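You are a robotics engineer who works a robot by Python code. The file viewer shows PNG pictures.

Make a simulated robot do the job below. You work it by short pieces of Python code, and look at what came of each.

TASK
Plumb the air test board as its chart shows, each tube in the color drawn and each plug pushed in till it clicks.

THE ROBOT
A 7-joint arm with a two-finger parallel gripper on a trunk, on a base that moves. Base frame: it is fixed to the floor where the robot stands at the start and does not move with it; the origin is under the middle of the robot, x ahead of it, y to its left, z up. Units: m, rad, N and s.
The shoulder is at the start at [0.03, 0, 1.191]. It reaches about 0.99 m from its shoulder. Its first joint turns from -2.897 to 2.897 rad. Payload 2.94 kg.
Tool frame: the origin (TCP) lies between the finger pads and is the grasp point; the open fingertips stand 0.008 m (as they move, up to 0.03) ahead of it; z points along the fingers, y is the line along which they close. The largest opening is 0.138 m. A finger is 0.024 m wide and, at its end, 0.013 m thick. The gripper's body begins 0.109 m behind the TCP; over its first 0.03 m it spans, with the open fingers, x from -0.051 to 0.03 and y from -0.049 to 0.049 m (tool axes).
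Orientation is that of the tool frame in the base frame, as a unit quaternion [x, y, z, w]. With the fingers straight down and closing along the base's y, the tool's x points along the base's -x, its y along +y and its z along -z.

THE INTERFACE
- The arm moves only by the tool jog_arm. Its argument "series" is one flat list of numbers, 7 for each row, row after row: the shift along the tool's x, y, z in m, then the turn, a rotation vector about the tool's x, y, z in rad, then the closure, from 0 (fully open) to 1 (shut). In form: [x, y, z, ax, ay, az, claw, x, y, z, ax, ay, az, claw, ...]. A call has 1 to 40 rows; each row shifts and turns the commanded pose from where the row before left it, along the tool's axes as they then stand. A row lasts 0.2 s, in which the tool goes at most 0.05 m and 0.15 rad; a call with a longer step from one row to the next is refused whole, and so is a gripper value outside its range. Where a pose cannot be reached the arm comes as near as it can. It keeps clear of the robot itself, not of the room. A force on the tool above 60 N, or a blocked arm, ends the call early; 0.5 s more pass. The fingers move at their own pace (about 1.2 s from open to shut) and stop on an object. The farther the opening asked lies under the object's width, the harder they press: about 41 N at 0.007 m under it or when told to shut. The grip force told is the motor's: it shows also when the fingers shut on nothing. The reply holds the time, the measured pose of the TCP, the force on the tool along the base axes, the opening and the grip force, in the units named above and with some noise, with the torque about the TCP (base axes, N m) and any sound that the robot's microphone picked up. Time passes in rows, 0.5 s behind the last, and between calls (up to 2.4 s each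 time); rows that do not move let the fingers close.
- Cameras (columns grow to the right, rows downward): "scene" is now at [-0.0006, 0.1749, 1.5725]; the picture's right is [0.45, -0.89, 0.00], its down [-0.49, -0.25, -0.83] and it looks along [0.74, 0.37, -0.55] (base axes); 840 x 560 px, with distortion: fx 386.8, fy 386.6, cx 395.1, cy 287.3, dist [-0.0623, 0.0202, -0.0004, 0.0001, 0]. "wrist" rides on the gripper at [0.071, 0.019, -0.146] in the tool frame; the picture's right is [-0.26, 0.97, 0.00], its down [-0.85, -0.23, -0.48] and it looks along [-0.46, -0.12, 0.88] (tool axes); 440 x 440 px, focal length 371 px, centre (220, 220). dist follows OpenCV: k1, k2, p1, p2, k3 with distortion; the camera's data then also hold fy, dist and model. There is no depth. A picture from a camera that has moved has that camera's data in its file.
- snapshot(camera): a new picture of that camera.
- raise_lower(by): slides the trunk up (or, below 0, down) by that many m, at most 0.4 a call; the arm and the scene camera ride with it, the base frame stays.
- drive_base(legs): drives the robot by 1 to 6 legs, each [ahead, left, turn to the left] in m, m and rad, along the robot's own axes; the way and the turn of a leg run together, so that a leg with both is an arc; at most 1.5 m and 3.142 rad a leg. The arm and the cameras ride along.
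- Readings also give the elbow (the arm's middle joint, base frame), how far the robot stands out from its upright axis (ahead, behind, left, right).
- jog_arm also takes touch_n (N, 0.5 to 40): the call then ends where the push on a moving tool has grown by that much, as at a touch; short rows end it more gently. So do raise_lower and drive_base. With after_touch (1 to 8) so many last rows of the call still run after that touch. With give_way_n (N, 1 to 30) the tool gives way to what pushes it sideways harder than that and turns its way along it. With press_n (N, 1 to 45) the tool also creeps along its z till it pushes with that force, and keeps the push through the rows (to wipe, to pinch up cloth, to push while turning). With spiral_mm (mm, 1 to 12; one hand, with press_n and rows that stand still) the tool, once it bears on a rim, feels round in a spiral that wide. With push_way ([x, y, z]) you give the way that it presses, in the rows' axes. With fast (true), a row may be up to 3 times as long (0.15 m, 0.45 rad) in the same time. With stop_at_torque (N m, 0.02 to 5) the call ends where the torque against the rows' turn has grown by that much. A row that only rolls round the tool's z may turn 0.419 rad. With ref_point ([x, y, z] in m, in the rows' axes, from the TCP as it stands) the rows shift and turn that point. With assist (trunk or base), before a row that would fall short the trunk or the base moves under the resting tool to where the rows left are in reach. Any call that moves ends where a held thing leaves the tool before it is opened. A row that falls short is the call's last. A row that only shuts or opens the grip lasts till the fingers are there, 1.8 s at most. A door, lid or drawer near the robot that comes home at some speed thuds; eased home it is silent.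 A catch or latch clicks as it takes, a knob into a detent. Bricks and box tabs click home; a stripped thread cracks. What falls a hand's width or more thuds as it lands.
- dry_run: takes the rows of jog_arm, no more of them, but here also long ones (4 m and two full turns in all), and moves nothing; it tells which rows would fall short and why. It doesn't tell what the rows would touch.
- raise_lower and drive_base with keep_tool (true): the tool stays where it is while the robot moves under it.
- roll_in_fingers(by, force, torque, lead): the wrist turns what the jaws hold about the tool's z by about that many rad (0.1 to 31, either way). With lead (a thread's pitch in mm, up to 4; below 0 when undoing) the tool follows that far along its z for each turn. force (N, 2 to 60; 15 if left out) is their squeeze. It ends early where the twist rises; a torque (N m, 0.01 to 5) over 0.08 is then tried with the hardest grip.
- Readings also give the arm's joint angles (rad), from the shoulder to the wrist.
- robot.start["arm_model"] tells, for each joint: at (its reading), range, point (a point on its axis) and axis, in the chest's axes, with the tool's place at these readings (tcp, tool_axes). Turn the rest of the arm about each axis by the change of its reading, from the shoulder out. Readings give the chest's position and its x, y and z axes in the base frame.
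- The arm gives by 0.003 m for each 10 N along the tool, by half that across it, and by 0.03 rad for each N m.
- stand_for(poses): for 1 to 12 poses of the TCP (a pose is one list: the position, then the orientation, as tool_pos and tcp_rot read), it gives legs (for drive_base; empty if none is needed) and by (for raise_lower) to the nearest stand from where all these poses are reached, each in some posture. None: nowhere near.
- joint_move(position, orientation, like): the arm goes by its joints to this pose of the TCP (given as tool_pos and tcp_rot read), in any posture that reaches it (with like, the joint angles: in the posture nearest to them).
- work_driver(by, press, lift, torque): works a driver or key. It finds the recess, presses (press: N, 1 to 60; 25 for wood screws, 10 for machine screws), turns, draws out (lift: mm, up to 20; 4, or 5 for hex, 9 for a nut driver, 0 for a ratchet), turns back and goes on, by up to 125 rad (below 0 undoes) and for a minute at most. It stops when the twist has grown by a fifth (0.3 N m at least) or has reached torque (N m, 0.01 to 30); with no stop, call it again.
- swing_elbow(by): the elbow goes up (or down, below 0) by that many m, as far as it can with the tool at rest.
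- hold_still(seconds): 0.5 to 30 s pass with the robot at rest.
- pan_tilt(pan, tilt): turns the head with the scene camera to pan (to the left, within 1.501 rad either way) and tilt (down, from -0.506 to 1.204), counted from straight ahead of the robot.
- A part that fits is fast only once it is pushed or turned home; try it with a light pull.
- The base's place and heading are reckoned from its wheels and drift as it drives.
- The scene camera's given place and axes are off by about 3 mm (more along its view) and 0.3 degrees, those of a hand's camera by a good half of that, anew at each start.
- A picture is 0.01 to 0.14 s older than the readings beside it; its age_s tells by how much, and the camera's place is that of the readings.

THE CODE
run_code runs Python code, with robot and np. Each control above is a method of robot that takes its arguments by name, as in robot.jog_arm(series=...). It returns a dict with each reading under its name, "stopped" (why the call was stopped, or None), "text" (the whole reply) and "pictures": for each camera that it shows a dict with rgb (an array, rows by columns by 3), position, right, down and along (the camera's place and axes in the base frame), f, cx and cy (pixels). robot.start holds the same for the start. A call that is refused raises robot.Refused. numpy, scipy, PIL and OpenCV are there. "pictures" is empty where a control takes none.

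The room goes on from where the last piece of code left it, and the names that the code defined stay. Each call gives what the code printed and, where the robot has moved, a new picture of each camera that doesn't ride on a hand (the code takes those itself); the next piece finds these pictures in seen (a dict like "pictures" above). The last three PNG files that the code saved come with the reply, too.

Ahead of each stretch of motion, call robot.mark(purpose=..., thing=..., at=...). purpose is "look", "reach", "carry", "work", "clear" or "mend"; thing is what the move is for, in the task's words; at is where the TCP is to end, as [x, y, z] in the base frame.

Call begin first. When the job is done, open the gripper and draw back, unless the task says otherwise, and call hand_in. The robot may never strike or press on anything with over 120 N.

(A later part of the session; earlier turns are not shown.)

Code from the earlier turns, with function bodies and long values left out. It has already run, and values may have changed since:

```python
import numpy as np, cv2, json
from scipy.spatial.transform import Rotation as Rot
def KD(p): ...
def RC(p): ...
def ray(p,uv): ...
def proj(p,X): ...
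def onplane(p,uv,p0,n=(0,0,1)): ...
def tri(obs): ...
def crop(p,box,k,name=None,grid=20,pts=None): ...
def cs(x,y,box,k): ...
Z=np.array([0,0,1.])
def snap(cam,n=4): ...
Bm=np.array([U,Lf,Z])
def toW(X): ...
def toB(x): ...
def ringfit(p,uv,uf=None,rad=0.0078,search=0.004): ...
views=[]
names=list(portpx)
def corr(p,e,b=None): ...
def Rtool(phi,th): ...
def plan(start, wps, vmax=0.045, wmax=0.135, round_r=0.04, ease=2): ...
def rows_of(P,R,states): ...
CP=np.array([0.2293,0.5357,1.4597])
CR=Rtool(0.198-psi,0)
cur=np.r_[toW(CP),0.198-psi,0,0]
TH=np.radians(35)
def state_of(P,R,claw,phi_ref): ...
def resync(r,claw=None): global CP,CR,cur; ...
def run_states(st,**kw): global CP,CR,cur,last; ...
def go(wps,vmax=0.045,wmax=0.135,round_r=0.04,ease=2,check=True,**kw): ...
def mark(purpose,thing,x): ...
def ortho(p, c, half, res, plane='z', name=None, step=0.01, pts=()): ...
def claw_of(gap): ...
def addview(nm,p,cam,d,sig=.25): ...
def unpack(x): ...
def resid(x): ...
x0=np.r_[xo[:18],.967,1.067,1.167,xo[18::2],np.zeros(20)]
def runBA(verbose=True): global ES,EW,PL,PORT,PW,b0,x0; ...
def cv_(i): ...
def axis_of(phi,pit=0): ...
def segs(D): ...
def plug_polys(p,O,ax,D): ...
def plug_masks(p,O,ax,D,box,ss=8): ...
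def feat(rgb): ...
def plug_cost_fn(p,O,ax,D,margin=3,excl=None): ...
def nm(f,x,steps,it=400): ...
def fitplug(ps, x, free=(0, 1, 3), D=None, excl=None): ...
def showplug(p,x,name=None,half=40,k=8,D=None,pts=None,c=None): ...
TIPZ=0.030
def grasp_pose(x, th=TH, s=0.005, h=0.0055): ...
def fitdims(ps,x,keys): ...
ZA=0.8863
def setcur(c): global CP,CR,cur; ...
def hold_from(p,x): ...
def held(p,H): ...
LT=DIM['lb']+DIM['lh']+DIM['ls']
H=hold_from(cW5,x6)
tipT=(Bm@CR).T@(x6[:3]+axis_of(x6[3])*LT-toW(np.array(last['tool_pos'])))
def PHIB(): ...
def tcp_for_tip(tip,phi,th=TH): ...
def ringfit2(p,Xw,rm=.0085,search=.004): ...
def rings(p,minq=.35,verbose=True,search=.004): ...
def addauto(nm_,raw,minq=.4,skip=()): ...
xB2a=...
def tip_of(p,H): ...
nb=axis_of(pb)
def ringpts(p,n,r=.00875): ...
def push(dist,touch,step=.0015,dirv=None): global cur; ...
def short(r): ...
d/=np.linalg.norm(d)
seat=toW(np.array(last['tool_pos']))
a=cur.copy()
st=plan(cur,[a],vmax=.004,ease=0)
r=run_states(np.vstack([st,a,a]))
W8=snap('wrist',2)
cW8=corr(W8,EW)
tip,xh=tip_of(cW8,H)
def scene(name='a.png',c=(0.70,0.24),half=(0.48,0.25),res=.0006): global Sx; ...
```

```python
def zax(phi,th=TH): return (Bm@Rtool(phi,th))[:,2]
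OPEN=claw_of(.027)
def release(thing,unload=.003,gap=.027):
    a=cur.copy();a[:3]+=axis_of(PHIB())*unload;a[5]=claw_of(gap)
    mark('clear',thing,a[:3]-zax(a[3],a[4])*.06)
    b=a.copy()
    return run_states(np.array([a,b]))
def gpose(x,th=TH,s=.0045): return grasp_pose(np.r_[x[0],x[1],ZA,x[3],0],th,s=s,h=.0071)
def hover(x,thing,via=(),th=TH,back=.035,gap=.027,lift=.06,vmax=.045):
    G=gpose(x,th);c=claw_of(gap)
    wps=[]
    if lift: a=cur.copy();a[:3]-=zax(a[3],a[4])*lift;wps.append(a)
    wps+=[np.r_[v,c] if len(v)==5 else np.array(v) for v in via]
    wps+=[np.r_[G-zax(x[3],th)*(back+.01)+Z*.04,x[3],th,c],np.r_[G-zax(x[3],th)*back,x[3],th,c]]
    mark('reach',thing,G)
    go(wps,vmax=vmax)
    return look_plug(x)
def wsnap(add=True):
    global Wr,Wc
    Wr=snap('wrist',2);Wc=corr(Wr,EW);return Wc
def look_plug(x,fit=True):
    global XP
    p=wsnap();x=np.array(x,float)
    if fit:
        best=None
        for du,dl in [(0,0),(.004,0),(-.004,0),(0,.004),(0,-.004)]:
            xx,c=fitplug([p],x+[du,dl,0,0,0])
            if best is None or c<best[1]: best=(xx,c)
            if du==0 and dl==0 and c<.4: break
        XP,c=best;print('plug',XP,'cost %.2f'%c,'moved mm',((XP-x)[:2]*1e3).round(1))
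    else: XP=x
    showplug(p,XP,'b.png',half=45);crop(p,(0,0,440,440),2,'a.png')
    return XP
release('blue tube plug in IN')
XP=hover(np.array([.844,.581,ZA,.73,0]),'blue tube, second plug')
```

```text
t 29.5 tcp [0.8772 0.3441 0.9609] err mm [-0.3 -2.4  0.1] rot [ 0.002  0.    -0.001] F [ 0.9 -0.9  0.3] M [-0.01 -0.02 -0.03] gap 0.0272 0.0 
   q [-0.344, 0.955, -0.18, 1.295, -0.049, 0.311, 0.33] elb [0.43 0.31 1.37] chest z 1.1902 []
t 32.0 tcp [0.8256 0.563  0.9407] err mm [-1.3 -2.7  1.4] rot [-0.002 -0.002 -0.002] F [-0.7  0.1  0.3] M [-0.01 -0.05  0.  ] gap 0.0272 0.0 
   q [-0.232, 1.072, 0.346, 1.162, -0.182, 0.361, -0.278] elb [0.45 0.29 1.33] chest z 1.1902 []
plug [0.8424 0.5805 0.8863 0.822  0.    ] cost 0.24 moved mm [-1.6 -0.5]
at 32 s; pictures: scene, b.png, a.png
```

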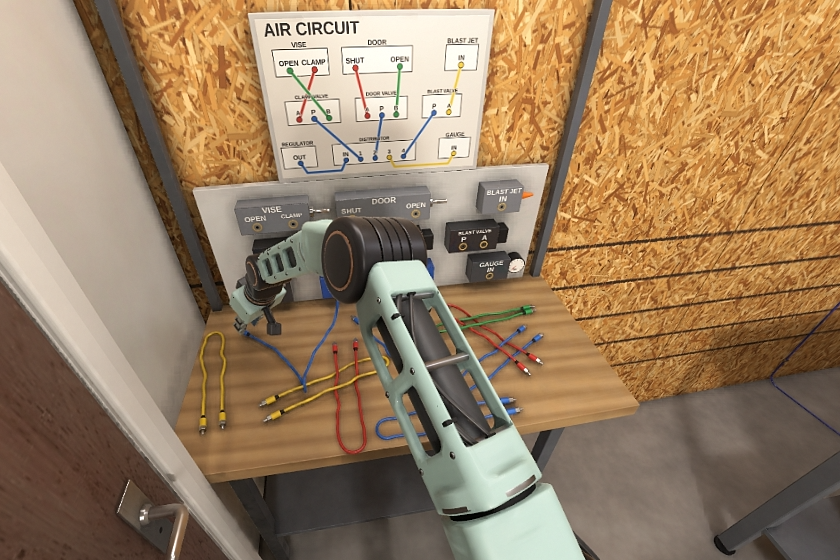

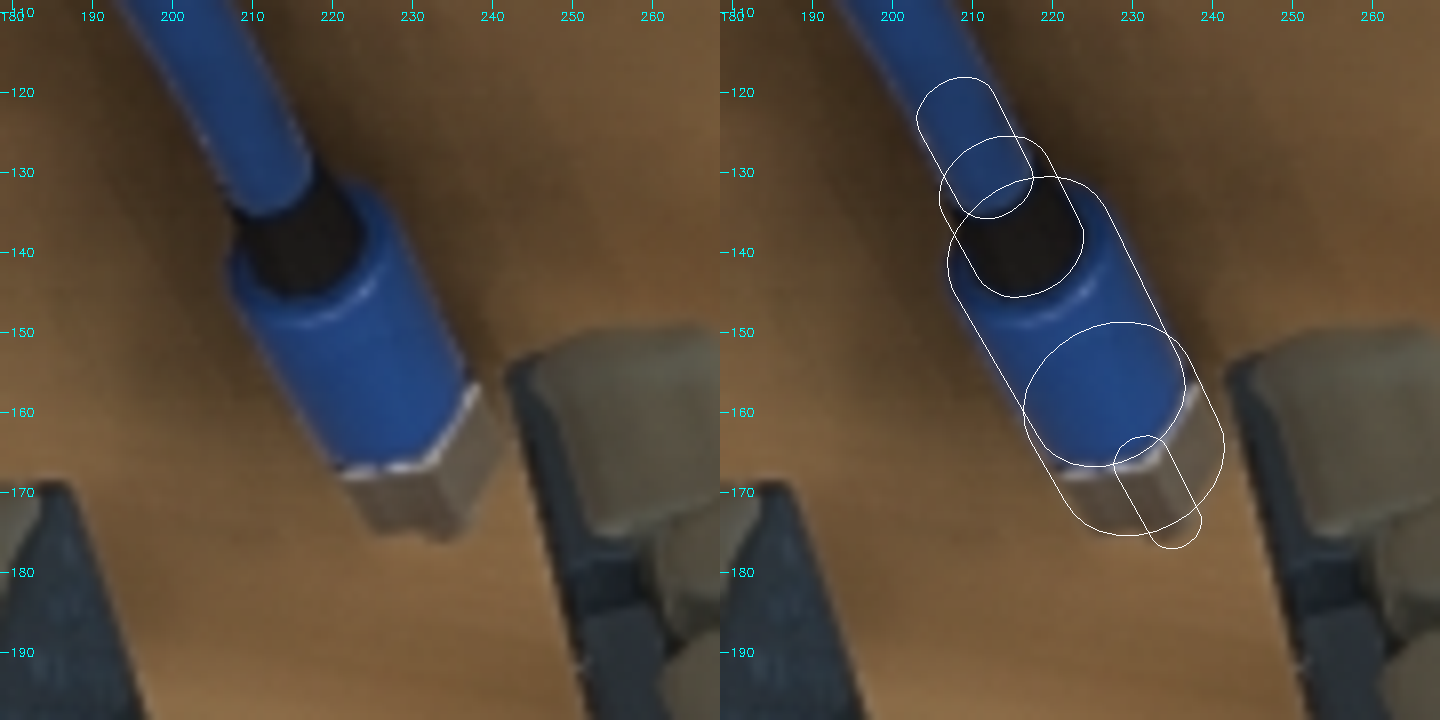

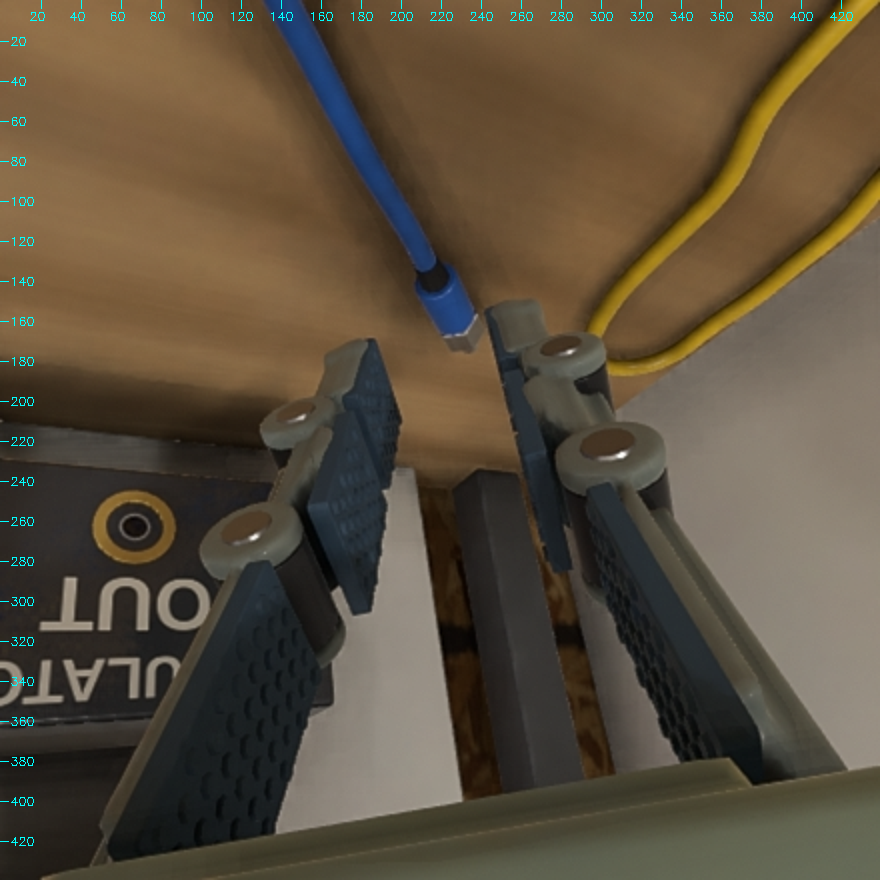

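```python
def offs(): return toW(np.array(last['tool_pos']))-cur[:3]
def dz_touch(th): return 0.0245+(TIPZ*np.cos(th)+.012*np.sin(th))-(TIPZ*np.cos(TH)+.012*np.sin(TH))
def descend(x,thing,th=None):
    global XP,ZL
    th=cur[4] if th is None else th
    off=offs();G=gpose(x,th)-off;c=cur[5]
    mark('reach',thing,G)
    a=np.r_[G+Z*.004,x[3],th,c];m=np.r_[G+Z*.016-axis_of(x[3])*.004,x[3],th,c]
    st=np.vstack([plan(cur,[m,a],vmax=.005,wmax=.03,ease=0,round_r=.008),plan(a,[np.r_[G-Z*.005,x[3],th,c]],vmax=.0013,ease=0)])
    r=run_states(st,touch_n=2.5)
    P=toW(np.array(r['tool_pos']));setcur(np.r_[P-off,x[3],th,c])
    ZL=P[2]-dz_touch(th);print('   touch',bool(r['stopped']),'plug axis z by touch',round(ZL,4))
    ok=bool(r['stopped']) and abs(ZL-ZA)<.0035
    p=wsnap();x=x.copy();x[2]=ZL if ok else ZA
    # slide along the line of sight to the new height
    d=toW(p['position'])-np.r_[x[:2],ZA];x[:2]+=d[:2]/d[2]*(x[2]-ZA)
    XP,cst=fitplug([p],x)
    e=gpose(XP,th)-P;ax=axis_of(cur[3]);e=np.array([e@ax,e@np.cross(Z,ax)])
    print('   plug',XP,'cost %.2f'%cst,'want shift (along,left) mm',(e*1e3).round(1),'yaw diff %.3f'%(XP[3]-cur[3]))
    showplug(p,XP,'b.png',half=45);crop(p,(0,0,440,440),2,'a.png')
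    return ok and abs(e[1])<.004 and abs(e[0])<.005,e
def shut(e,thing):
    global H,tipT,XH,Wg
    a=cur.copy();ax=axis_of(cur[3])
    a[:3]+=Z*.0003+(ax*e[0] if abs(e[0])>.001 else 0)+(np.cross(Z,ax)*e[1] if abs(e[1])>.0015 else 0)
    b=a.copy();b[5]=1
    zb=last['tool_pos'][2]
    r=run_states(np.array([a,b,b] if abs(e[0])>.001 else [b,b]))
    p=wsnap();Wg=p
    x=XP.copy();x[3]=cur[3]
    P=toW(np.array(r['tool_pos']));lf=np.cross(Z,ax);x[:3]+=lf*((P-x[:3])@lf+.0009)
    XH,c=fitplug([p],x,free=(0,1));H=hold_from(p,XH)
    Rm=Bm@Rot.from_quat(r['tcp_rot']).as_matrix()
    tipT=Rm.T@(XH[:3]+axis_of(XH[3])*LT-P);print('   held',XH,'cost %.2f'%c,'tip in tool',tipT)
    showplug(p,XH,'c.png',half=45)
    return 0.0105<r['finger_gap']<0.0145
def carry(n,thing,via=(),lift=.05,vmax=.035,stand=.007,pre=.03,pre_up=.008,back=.0):
    pb=PHIB();nb=axis_of(pb);th=cur[4];off=offs()
    T=tcp_for_tip(PW[n]-nb*stand,pb,th)-off
    mark('carry',thing,T)
    wps=[]
    if lift: a=cur.copy();a[:3]+=Z*lift-axis_of(a[3])*back;wps.append(a)
    wps+=[np.r_[v,1] for v in via]
    wps+=[np.r_[T-nb*pre+Z*pre_up,pb,th,1],np.r_[T,pb,th,1]]
    go(wps,vmax=vmax,ease=3,round_r=.03)
    return align(n)
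def align(n,skip=()):
    global ERR,Wc,XA
    wsnap();o=addauto('v%d'%len(views),Wr,minq=.3,skip=tuple(skip)+tuple(DONE))
    if o:
        runBA(False);Wc=cv_(len(views)-1);Wc['rgb']=Wr['rgb']
    tip,XA=tip_of(Wc,H);nb=axis_of(PHIB());lb=np.cross(Z,nb)
    own=ringfit2(Wc,PW[n],search=.003)
    if own: print('   own ring d(l,z)',((own[0]-PW[n])[1:]*1e3).round(1),'q %.2f r %.2f'%own[1:3])
    e=PW[n]-tip;ERR=np.array([e@nb,e@lb,e[2]])
    xf,c=fitplug([Wc],XA,free=(1,2,4))
    print('   port-tip (ahead,left,up) mm',(ERR*1e3).round(1),'yaw,pitch',(XA[3:]-[PHIB(),0]).round(3),'| refit in hand d',((xf-XA)[:3]*1e3).round(1),(xf-XA)[4].round(3),'cost %.2f'%c)
    showplug(Wc,XA,'b.png',half=45,pts=np.vstack([ringpts(Wc,n),proj(Wc,PORT[n])]))
    crop(Wc,(0,0,440,440),2,'a.png',pts=proj(Wc,[PORT[k] for k in names]))
DONE=['IN']
addauto('h',Wr)
ok,e=descend(XP,'blue tube, second plug')
if ok and shut(e,'blue tube, second plug'):
    carry('RO','blue tube plug to regulator OUT',lift=.04,back=.025)
```

```text
ring RO d(l,z) mm [0.3 0.3] q 1.00 r 8.85 w 4.05
t 34.8 tcp [0.8417 0.5793 0.9118] err mm [ 0.1 -1.9  7.5] rot [-0.006  0.001 -0.001] F [-0.4  0.9 -0.1] M [0.   0.01 0.  ] gap 0.0272 0.0 
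   q [-0.215, 1.22, 0.433, 0.969, -0.202, 0.456, -0.421] elb [0.47 0.3  1.29] chest z 1.1902 ['stopped in row 12: the force on the tool changed by as much as was asked; the commanded pose now lies on the r']
   resynced [0.8417 0.5793 0.9118 0.8212 0.6054 0.8043]
   touch True plug axis z by touch 0.8873
   plug [0.8427 0.5806 0.8873 0.8164 0.    ] cost 0.34 want shift (along,left) mm [-1.2  0.2] yaw diff -0.006
t 35.8 tcp [0.8412 0.5791 0.9119] err mm [-1.  -2.   1.2] rot [-0.006  0.001 -0.001] F [-0.1 -0.4 -0.5] M [ 0.01  0.02 -0.02] gap 0.0123 40.7 
   q [-0.213, 1.218, 0.433, 0.974, -0.202, 0.454, -0.421] elb [0.47 0.3  1.29] chest z 1.1902 ['mean force: [0.63, -0.01, 0.18]']
   held [0.8406 0.578  0.8873 0.822  0.    ] cost 0.58 tip in tool [-0.0164 -0.0002  0.0413]
t 38.5 tcp [0.8648 0.5153 0.9585] err mm [-2.4 -2.9 -0.1] rot [ 0.001 -0.004 -0.001] F [-0.1 -0.1  0.6] M [-0.03 -0.01  0.02] gap 0.0123 40.6 
   q [-0.663, 1.115, -0.351, 1.007, -0.028, 0.515, 0.613] elb [0.41 0.41 1.32] chest z 1.1902 []
   own ring d(l,z) [-1.   0.4] q 0.22 r 8.76
   port-tip (ahead,left,up) mm [7.1 0.7 0.2] yaw,pitch [-0.001  0.007] | refit in hand d [ 0.  -0.1 -0. ] 0.008 cost 0.63
at 38 s; pictures: scene, c.png, b.png, a.png
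```

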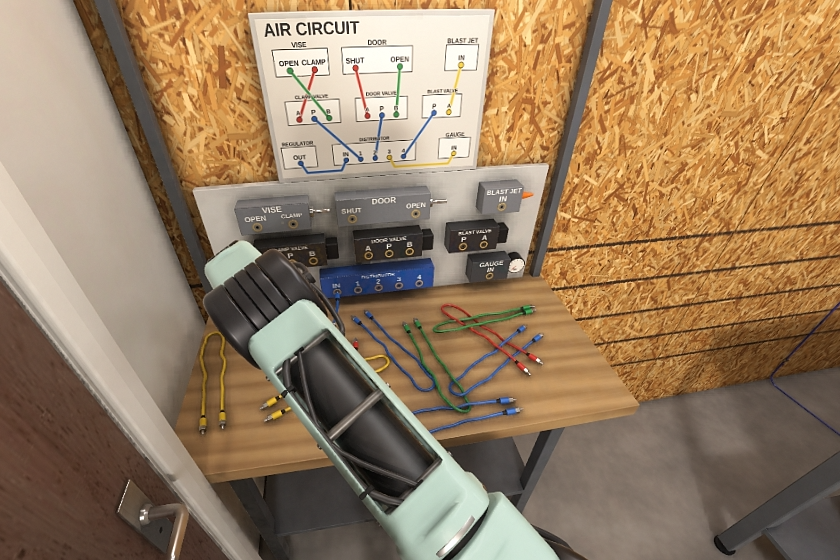

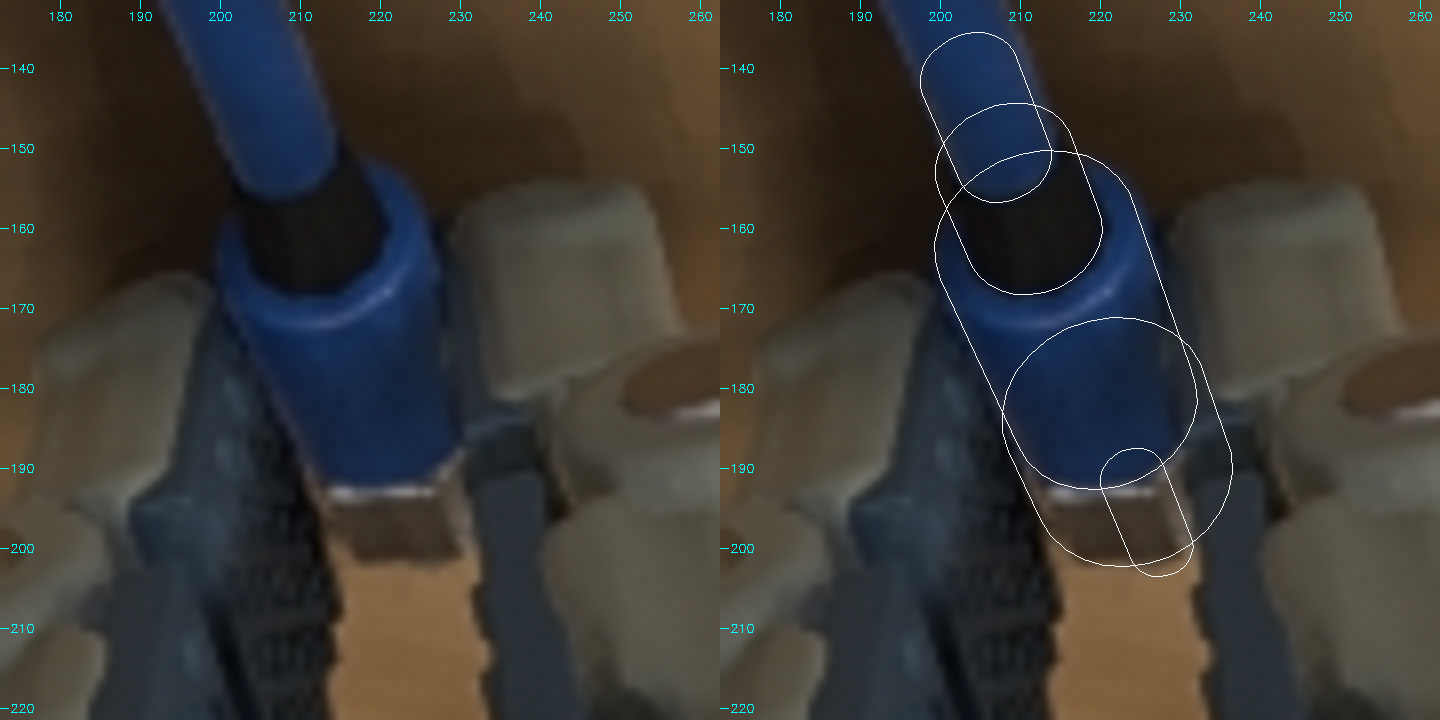

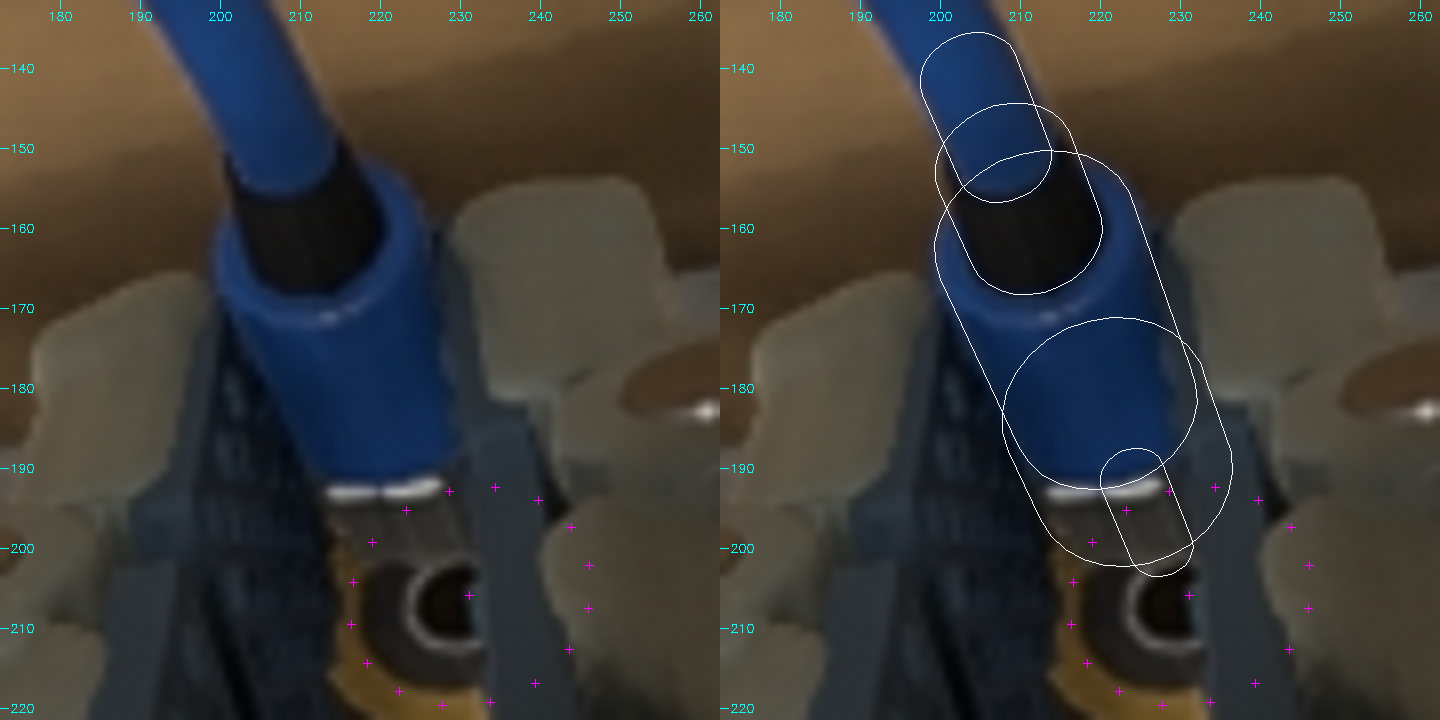

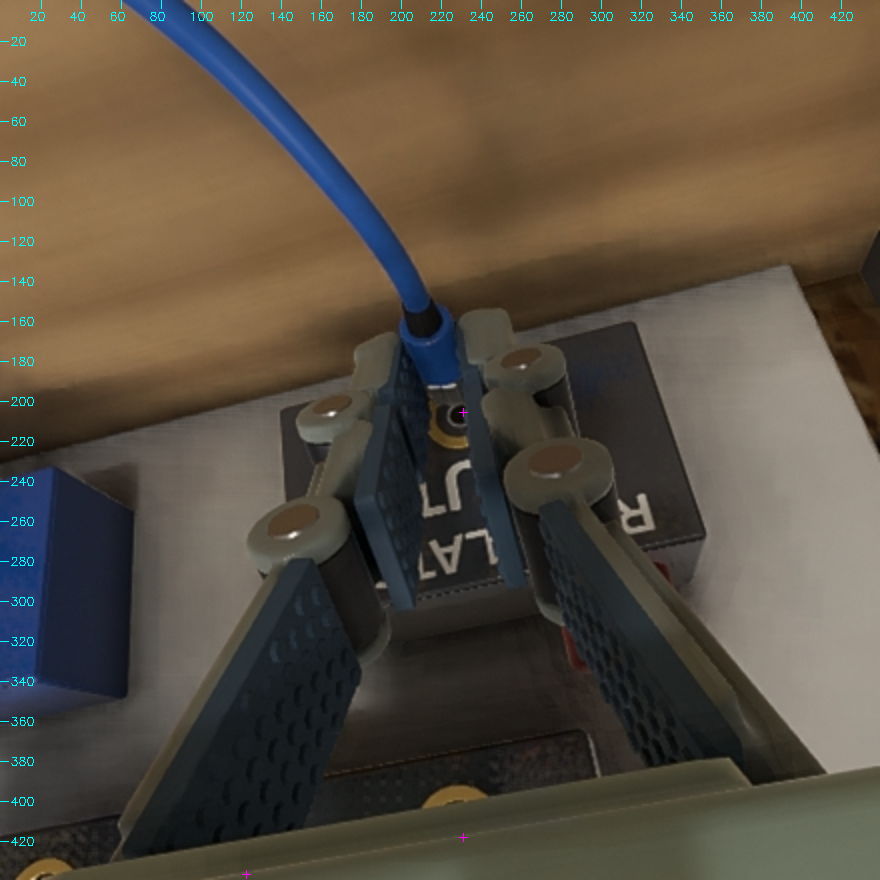

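```python
ZB=-.0007
def insert(n,thing,own=True,dl=0,dz=0,depth=.012,extra=.008):
    nb=axis_of(PHIB());lb=np.cross(Z,nb);e=ERR.copy()
    f=ringfit2(Wc,PW[n],search=.003) if own else None
    if f and f[1]>=.14: e[1:]+=(f[0]-PW[n])[1:]
    e[2]+=ZB+dz;e[1]+=dl;print('   correcting (left,up) mm',(e[1:]*1e3).round(1))
    off=offs();c0=cur.copy();base=c0[:3]+lb*e[1]+Z*e[2];P0=toW(np.array(last['tool_pos']))
    def at(d): return np.r_[base+nb*(e[0]+d),c0[3:]]
    mark('work','push '+thing+' in till it clicks',at(depth))
    st=np.vstack([plan(cur,[at(-.003)],vmax=.0025,ease=0),plan(at(-.003),[at(.006)],vmax=.002,ease=0)])
    r=run_states(st,touch_n=6)
    went=(toW(np.array(r['tool_pos']))-P0)@nb-e[0];print('   depth mm %.1f'%(went*1e3))
    if r['stopped']:
        setcur(at(went));
        if went<.004: print('   STOPPED AT THE RIM');view_port(n);return False
    r=run_states(plan(cur,[at(depth+extra)],vmax=.002,ease=0),touch_n=28)
    went=(toW(np.array(r['tool_pos']))-P0)@nb-e[0];print('   depth mm %.1f'%(went*1e3))
    setcur(at(went) if r['stopped'] else at(depth+extra))
    if 'snap' not in r['text'] and 'click' not in r['text']: print('   NO CLICK');view_port(n);return False
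    a=at(went-.0028);mark('work','light pull on '+thing,a)
    r=run_states(np.vstack([plan(cur,[a],vmax=.005,ease=0),a,a]))
    back=went-((toW(np.array(r['tool_pos']))-P0)@nb-e[0]);F=toW(r.get('mean force',r['ft_force']))@nb
    print('   pull %.1f N, came back %.1f mm'%(F,back*1e3));view_port(n)
    ok=F>2.5 and back<.0025
    if ok: DONE.append(n)
    return ok
def view_port(n):
    p=wsnap();x=held(p,H);showplug(p,x,'b.png',half=45,pts=np.vstack([ringpts(p,n),proj(p,PORT[n])]))
ok=insert('RO','blue plug in regulator OUT');print(ok)
scene()
```

```text
correcting (left,up) mm [-0.3 -0.1]
t 40.1 tcp [0.877  0.5164 0.9581] err mm [-3.2 -1.2 -0.4] rot [-0.002  0.001 -0.002] F [-3.5 -1.4  0. ] M [-0.04  0.08  0.06] gap 0.0123 40.7 
   q [-0.635, 1.155, -0.337, 0.918, -0.023, 0.564, 0.597] elb [0.41 0.4  1.31] chest z 1.1902 []
   depth mm 5.1
t 42.0 tcp [0.8841 0.515  0.9593] err mm [-10.2  -2.4   0.8] rot [-0.001  0.011 -0.001] F [-15.   -2.2   1.9] M [-0.06  0.26 -0.03] gap 0.0123 40.6 
   q [-0.609, 1.194, -0.325, 0.833, -0.017, 0.616, 0.583] elb [0.42 0.4  1.29] chest z 1.1904 ['heard: snap']
   resynced [ 0.8841  0.515   0.9593 -0.0175  0.5995  1.    ]
   depth mm 12.2
t 43.1 tcp [0.8836 0.5149 0.9588] err mm [-0.  -2.6  0.3] rot [ 0.002 -0.006  0.003] F [ 2.9  1.2 -1. ] M [ 0.03 -0.03  0.03] gap 0.0123 40.7 
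   q [-0.625, 1.171, -0.335, 0.888, -0.024, 0.567, 0.595] elb [0.42 0.4  1.3 ] chest z 1.1908 ['mean force: [2.62, 0.81, -0.95]']
   pull 2.7 N, came back 0.4 mm
True
at 43 s; pictures: scene, b.png, a.png
```

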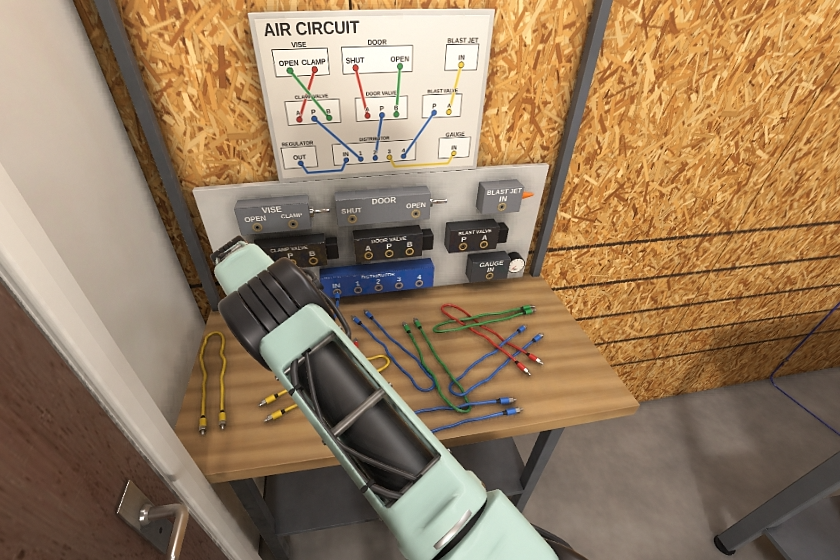

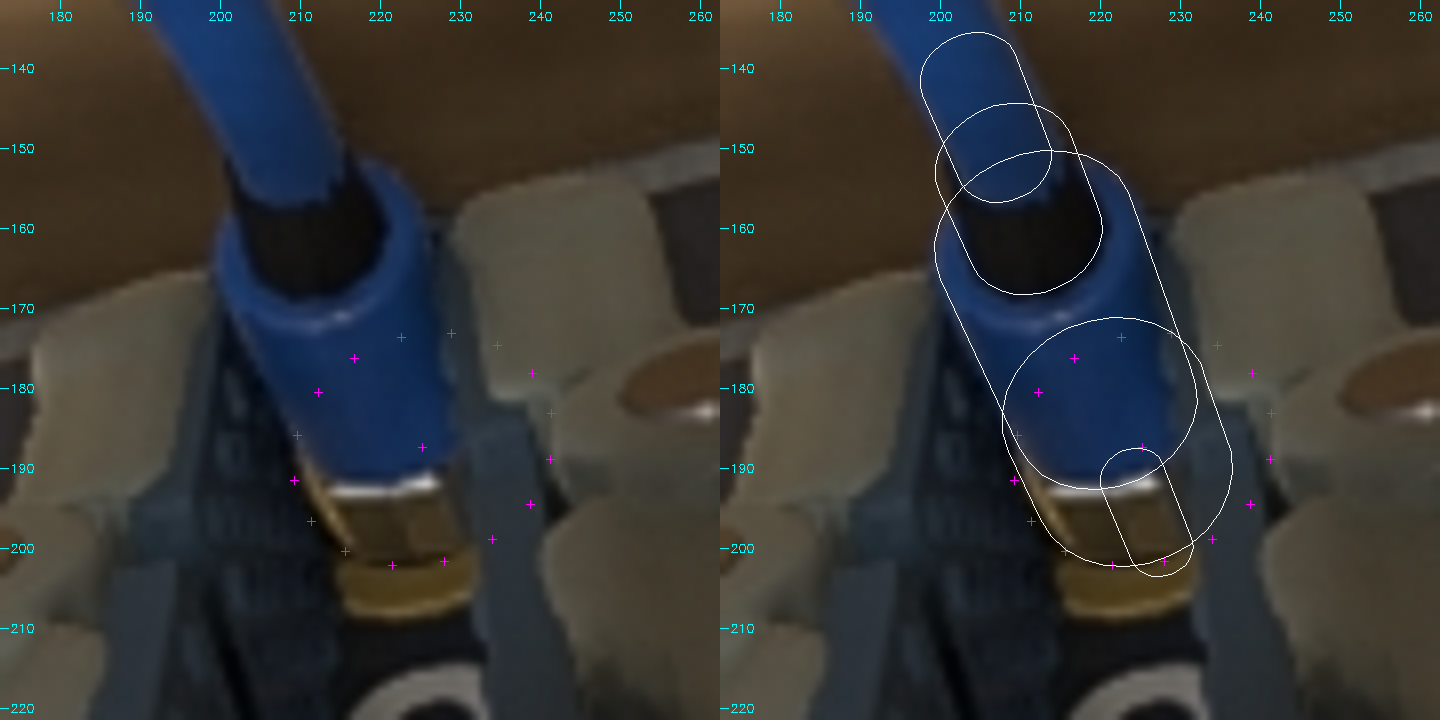

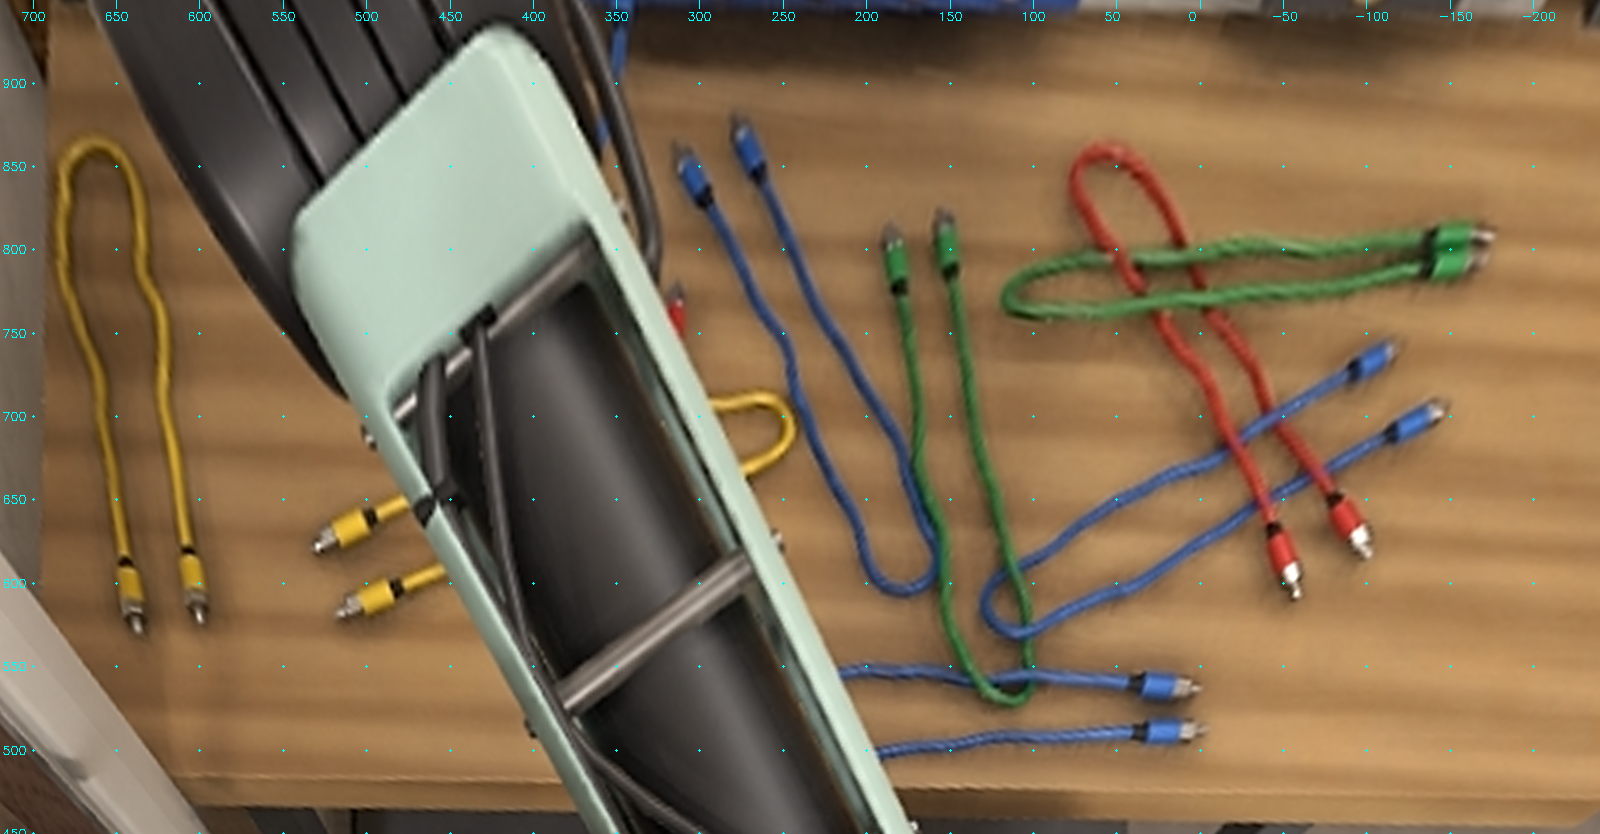

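```python
import inspect
_src_pull=.0036
def insert(n,thing,own=True,dl=0,dz=0,depth=.012,extra=.008):
    nb=axis_of(PHIB());lb=np.cross(Z,nb);e=ERR.copy()
    f=ringfit2(Wc,PW[n],search=.003) if own else None
    if f and f[1]>=.14: e[1:]+=(f[0]-PW[n])[1:]
    e[2]+=ZB+dz;e[1]+=dl;print('   correcting (left,up) mm',(e[1:]*1e3).round(1))
    c0=cur.copy();base=c0[:3]+lb*e[1]+Z*e[2];P0=toW(np.array(last['tool_pos']))
    def at(d): return np.r_[base+nb*(e[0]+d),c0[3:]]
    mark('work','push '+thing+' in till it clicks',at(depth))
    st=np.vstack([plan(cur,[at(-.003)],vmax=.0025,ease=0),plan(at(-.003),[at(.006)],vmax=.002,ease=0)])
    r=run_states(st,touch_n=7)
    went=(toW(np.array(r['tool_pos']))-P0)@nb-e[0];print('   depth mm %.1f'%(went*1e3))
    if r['stopped']:
        setcur(at(went));
        if went<.0035: print('   STOPPED AT THE RIM');view_port(n);return False
    r=run_states(plan(cur,[at(depth+extra)],vmax=.002,ease=0),touch_n=28)
    went=(toW(np.array(r['tool_pos']))-P0)@nb-e[0];print('   depth mm %.1f'%(went*1e3))
    setcur(at(went) if r['stopped'] else at(depth+extra))
    if 'snap' not in r['text'] and 'click' not in r['text']: print('   NO CLICK');view_port(n);return False
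    a=at(went-_src_pull);mark('work','light pull on '+thing,a)
    r=run_states(np.vstack([plan(cur,[a],vmax=.005,ease=0),a,a]))
    back=went-((toW(np.array(r['tool_pos']))-P0)@nb-e[0]);F=toW(r.get('mean force',r['ft_force']))@nb
    print('   pull %.1f N, came back %.1f mm'%(F,back*1e3));view_port(n)
    ok=F>2.5 and back<.0028
    if ok: DONE.append(n)
    return ok
release('blue plug in regulator OUT',unload=.0015)
XP=hover(xB2a,'blue tube for clamp valve P',via=[[.80,.40,1.03,.25,TH]])
```

```text
t 43.8 tcp [0.8835 0.5149 0.9583] err mm [-1.6 -2.6 -0.2] rot [0.003 0.    0.001] F [0.  0.1 0.5] M [ 0.01  0.02 -0.01] gap 0.0274 0.2 
   q [-0.62, 1.173, -0.328, 0.878, -0.021, 0.581, 0.588] elb [0.42 0.4  1.3 ] chest z 1.1914 []
t 46.1 tcp [0.8096 0.2829 0.939 ] err mm [-1.5 -1.3 -0.3] rot [-0.004  0.001  0.003] F [-0.2 -0.9  0.8] M [ 0.05 -0.01  0.02] gap 0.0274 0.0 
   q [0.346, 0.909, 0.501, 1.595, -0.168, 0.194, -0.504] elb [0.42 0.12 1.39] chest z 1.1914 []
plug [0.8303 0.298  0.8863 0.5329 0.    ] cost 0.26 moved mm [-0.8  2.4]
at 46 s; pictures: scene, b.png, a.png
```

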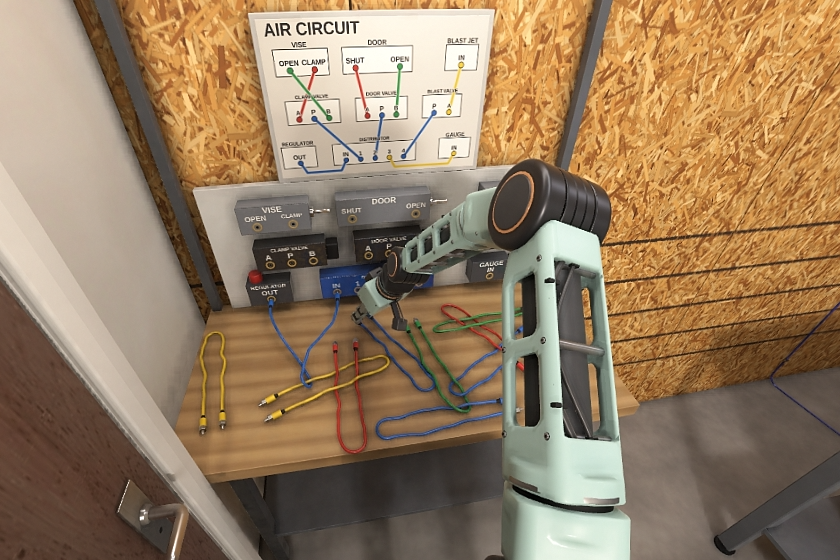

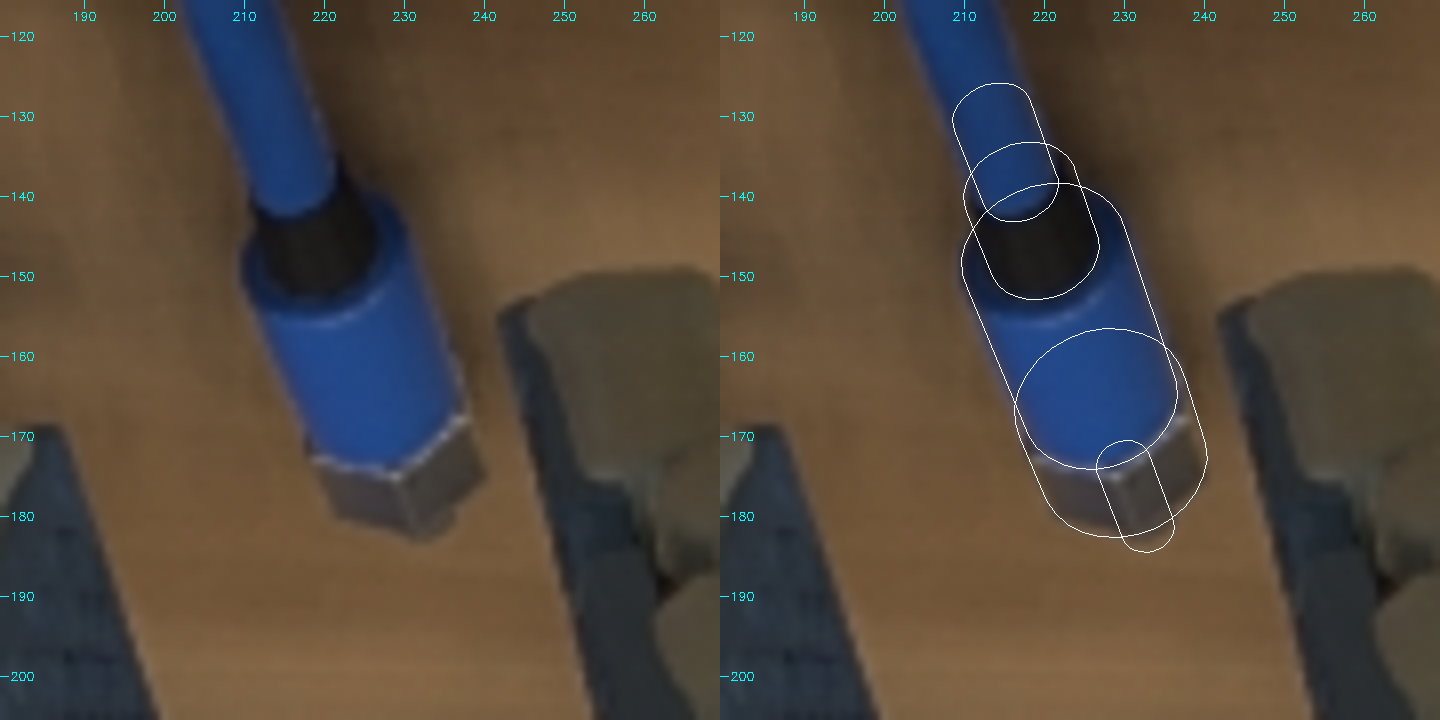

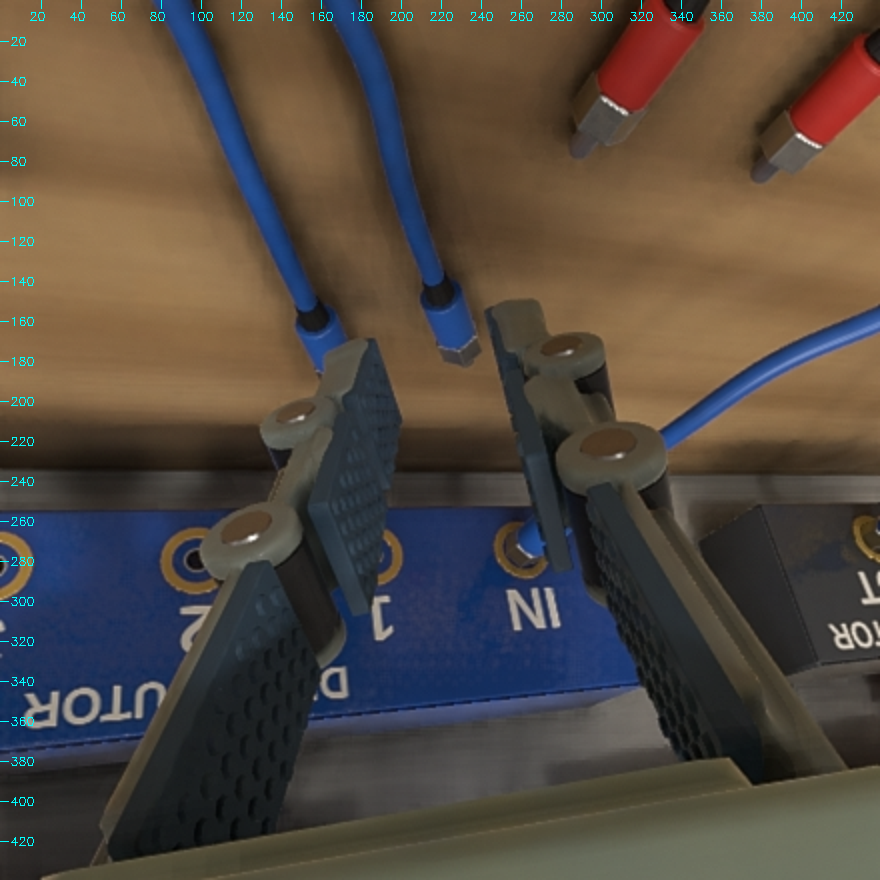

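```python
addauto('h',Wr,skip=DONE)
ok,e=descend(XP,'blue tube for clamp valve P')
if ok and shut(e,'blue tube for clamp valve P'):
    carry('CP','blue tube plug to clamp valve P',lift=.10,back=.015)
```

```text
ring D1 d(l,z) mm [-0.6 -0.6] q 0.40 r 9.09 w 3.72
   ring D2 d(l,z) mm [-1.  -0.6] q 0.62 r 8.93 w 3.69
t 49.1 tcp [0.8281 0.2974 0.9104] err mm [-1.3 -0.5  4.4] rot [-0.002 -0.002 -0.003] F [0.6 0.2 1.2] M [-0.01 -0.04 -0.02] gap 0.0274 0.1 
   q [0.288, 0.997, 0.471, 1.497, -0.176, 0.194, -0.499] elb [0.44 0.13 1.36] chest z 1.1914 ['stopped in row 12: the force on the tool changed by as much as was asked; the commanded pose now lies on the r']
   resynced [0.8281 0.2974 0.9104 0.5303 0.6119 0.8043]
   touch True plug axis z by touch 0.8859
   plug [0.8318 0.2988 0.8859 0.5301 0.    ] cost 0.33 want shift (along,left) mm [ 1.  -0.6] yaw diff -0.003
t 50.0 tcp [0.828  0.2974 0.9103] err mm [-1.6 -1.3 -0.7] rot [-0.002 -0.002 -0.003] F [ 0.  -0.7 -0.5] M [ 0.03 -0.03  0.01] gap 0.0123 40.2 
   q [0.288, 0.997, 0.471, 1.499, -0.176, 0.194, -0.499] elb [0.44 0.13 1.36] chest z 1.1914 []
   held [0.8317 0.2995 0.8859 0.5329 0.    ] cost 0.61 tip in tool [-0.0207  0.0001  0.0443]
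t 52.8 tcp [0.8597 0.4453 1.0654] err mm [-1.6 -1.9 -0.4] rot [0.003 0.    0.003] F [ 0.1 -0.5 -0.1] M [-0.01 -0.02  0.02] gap 0.0123 40.4 
   q [-0.527, 0.845, -0.23, 1.178, -0.119, 0.569, 0.504] elb [0.39 0.35 1.41] chest z 1.1914 []
   ring VO d(l,z) mm [-1.   0.9] q 0.36 r 8.77 w 3.52
   ring VC d(l,z) mm [-1.4  0.8] q 0.32 r 8.81 w 3.38
   ring CA d(l,z) mm [-1.1 -0.1] q 1.00 r 8.87 w 4.50
   ring CB d(l,z) mm [-1.8 -0. ] q 0.57 r 8.81 w 4.68
   ring RO d(l,z) mm [-0.7 -0.8] q 0.33 r 8.78 w 4.32
   ring D1 d(l,z) mm [-2.1 -0.7] q 0.78 r 8.91 w 4.08
rms 0.31 ew [-0.0006  0.001   0.0025 -0.0005  0.0033 -0.0001] 
plane [ 0.9047  0.0169 -0.0014] [0.0012 0.0024 0.0023] rows [0.935  1.0402 1.145 ] [0.0018 0.0017 0.0016]
   own ring d(l,z) [-0.1 -0. ] q 0.22 r 8.76
   port-tip (ahead,left,up) mm [ 4.5  1.2 -0.2] yaw,pitch [0.007 0.002] | refit in hand d [ 0.  -0.1 -0.3] 0.025 cost 0.60
at 54 s; pictures: scene, c.png, b.png, a.png
```

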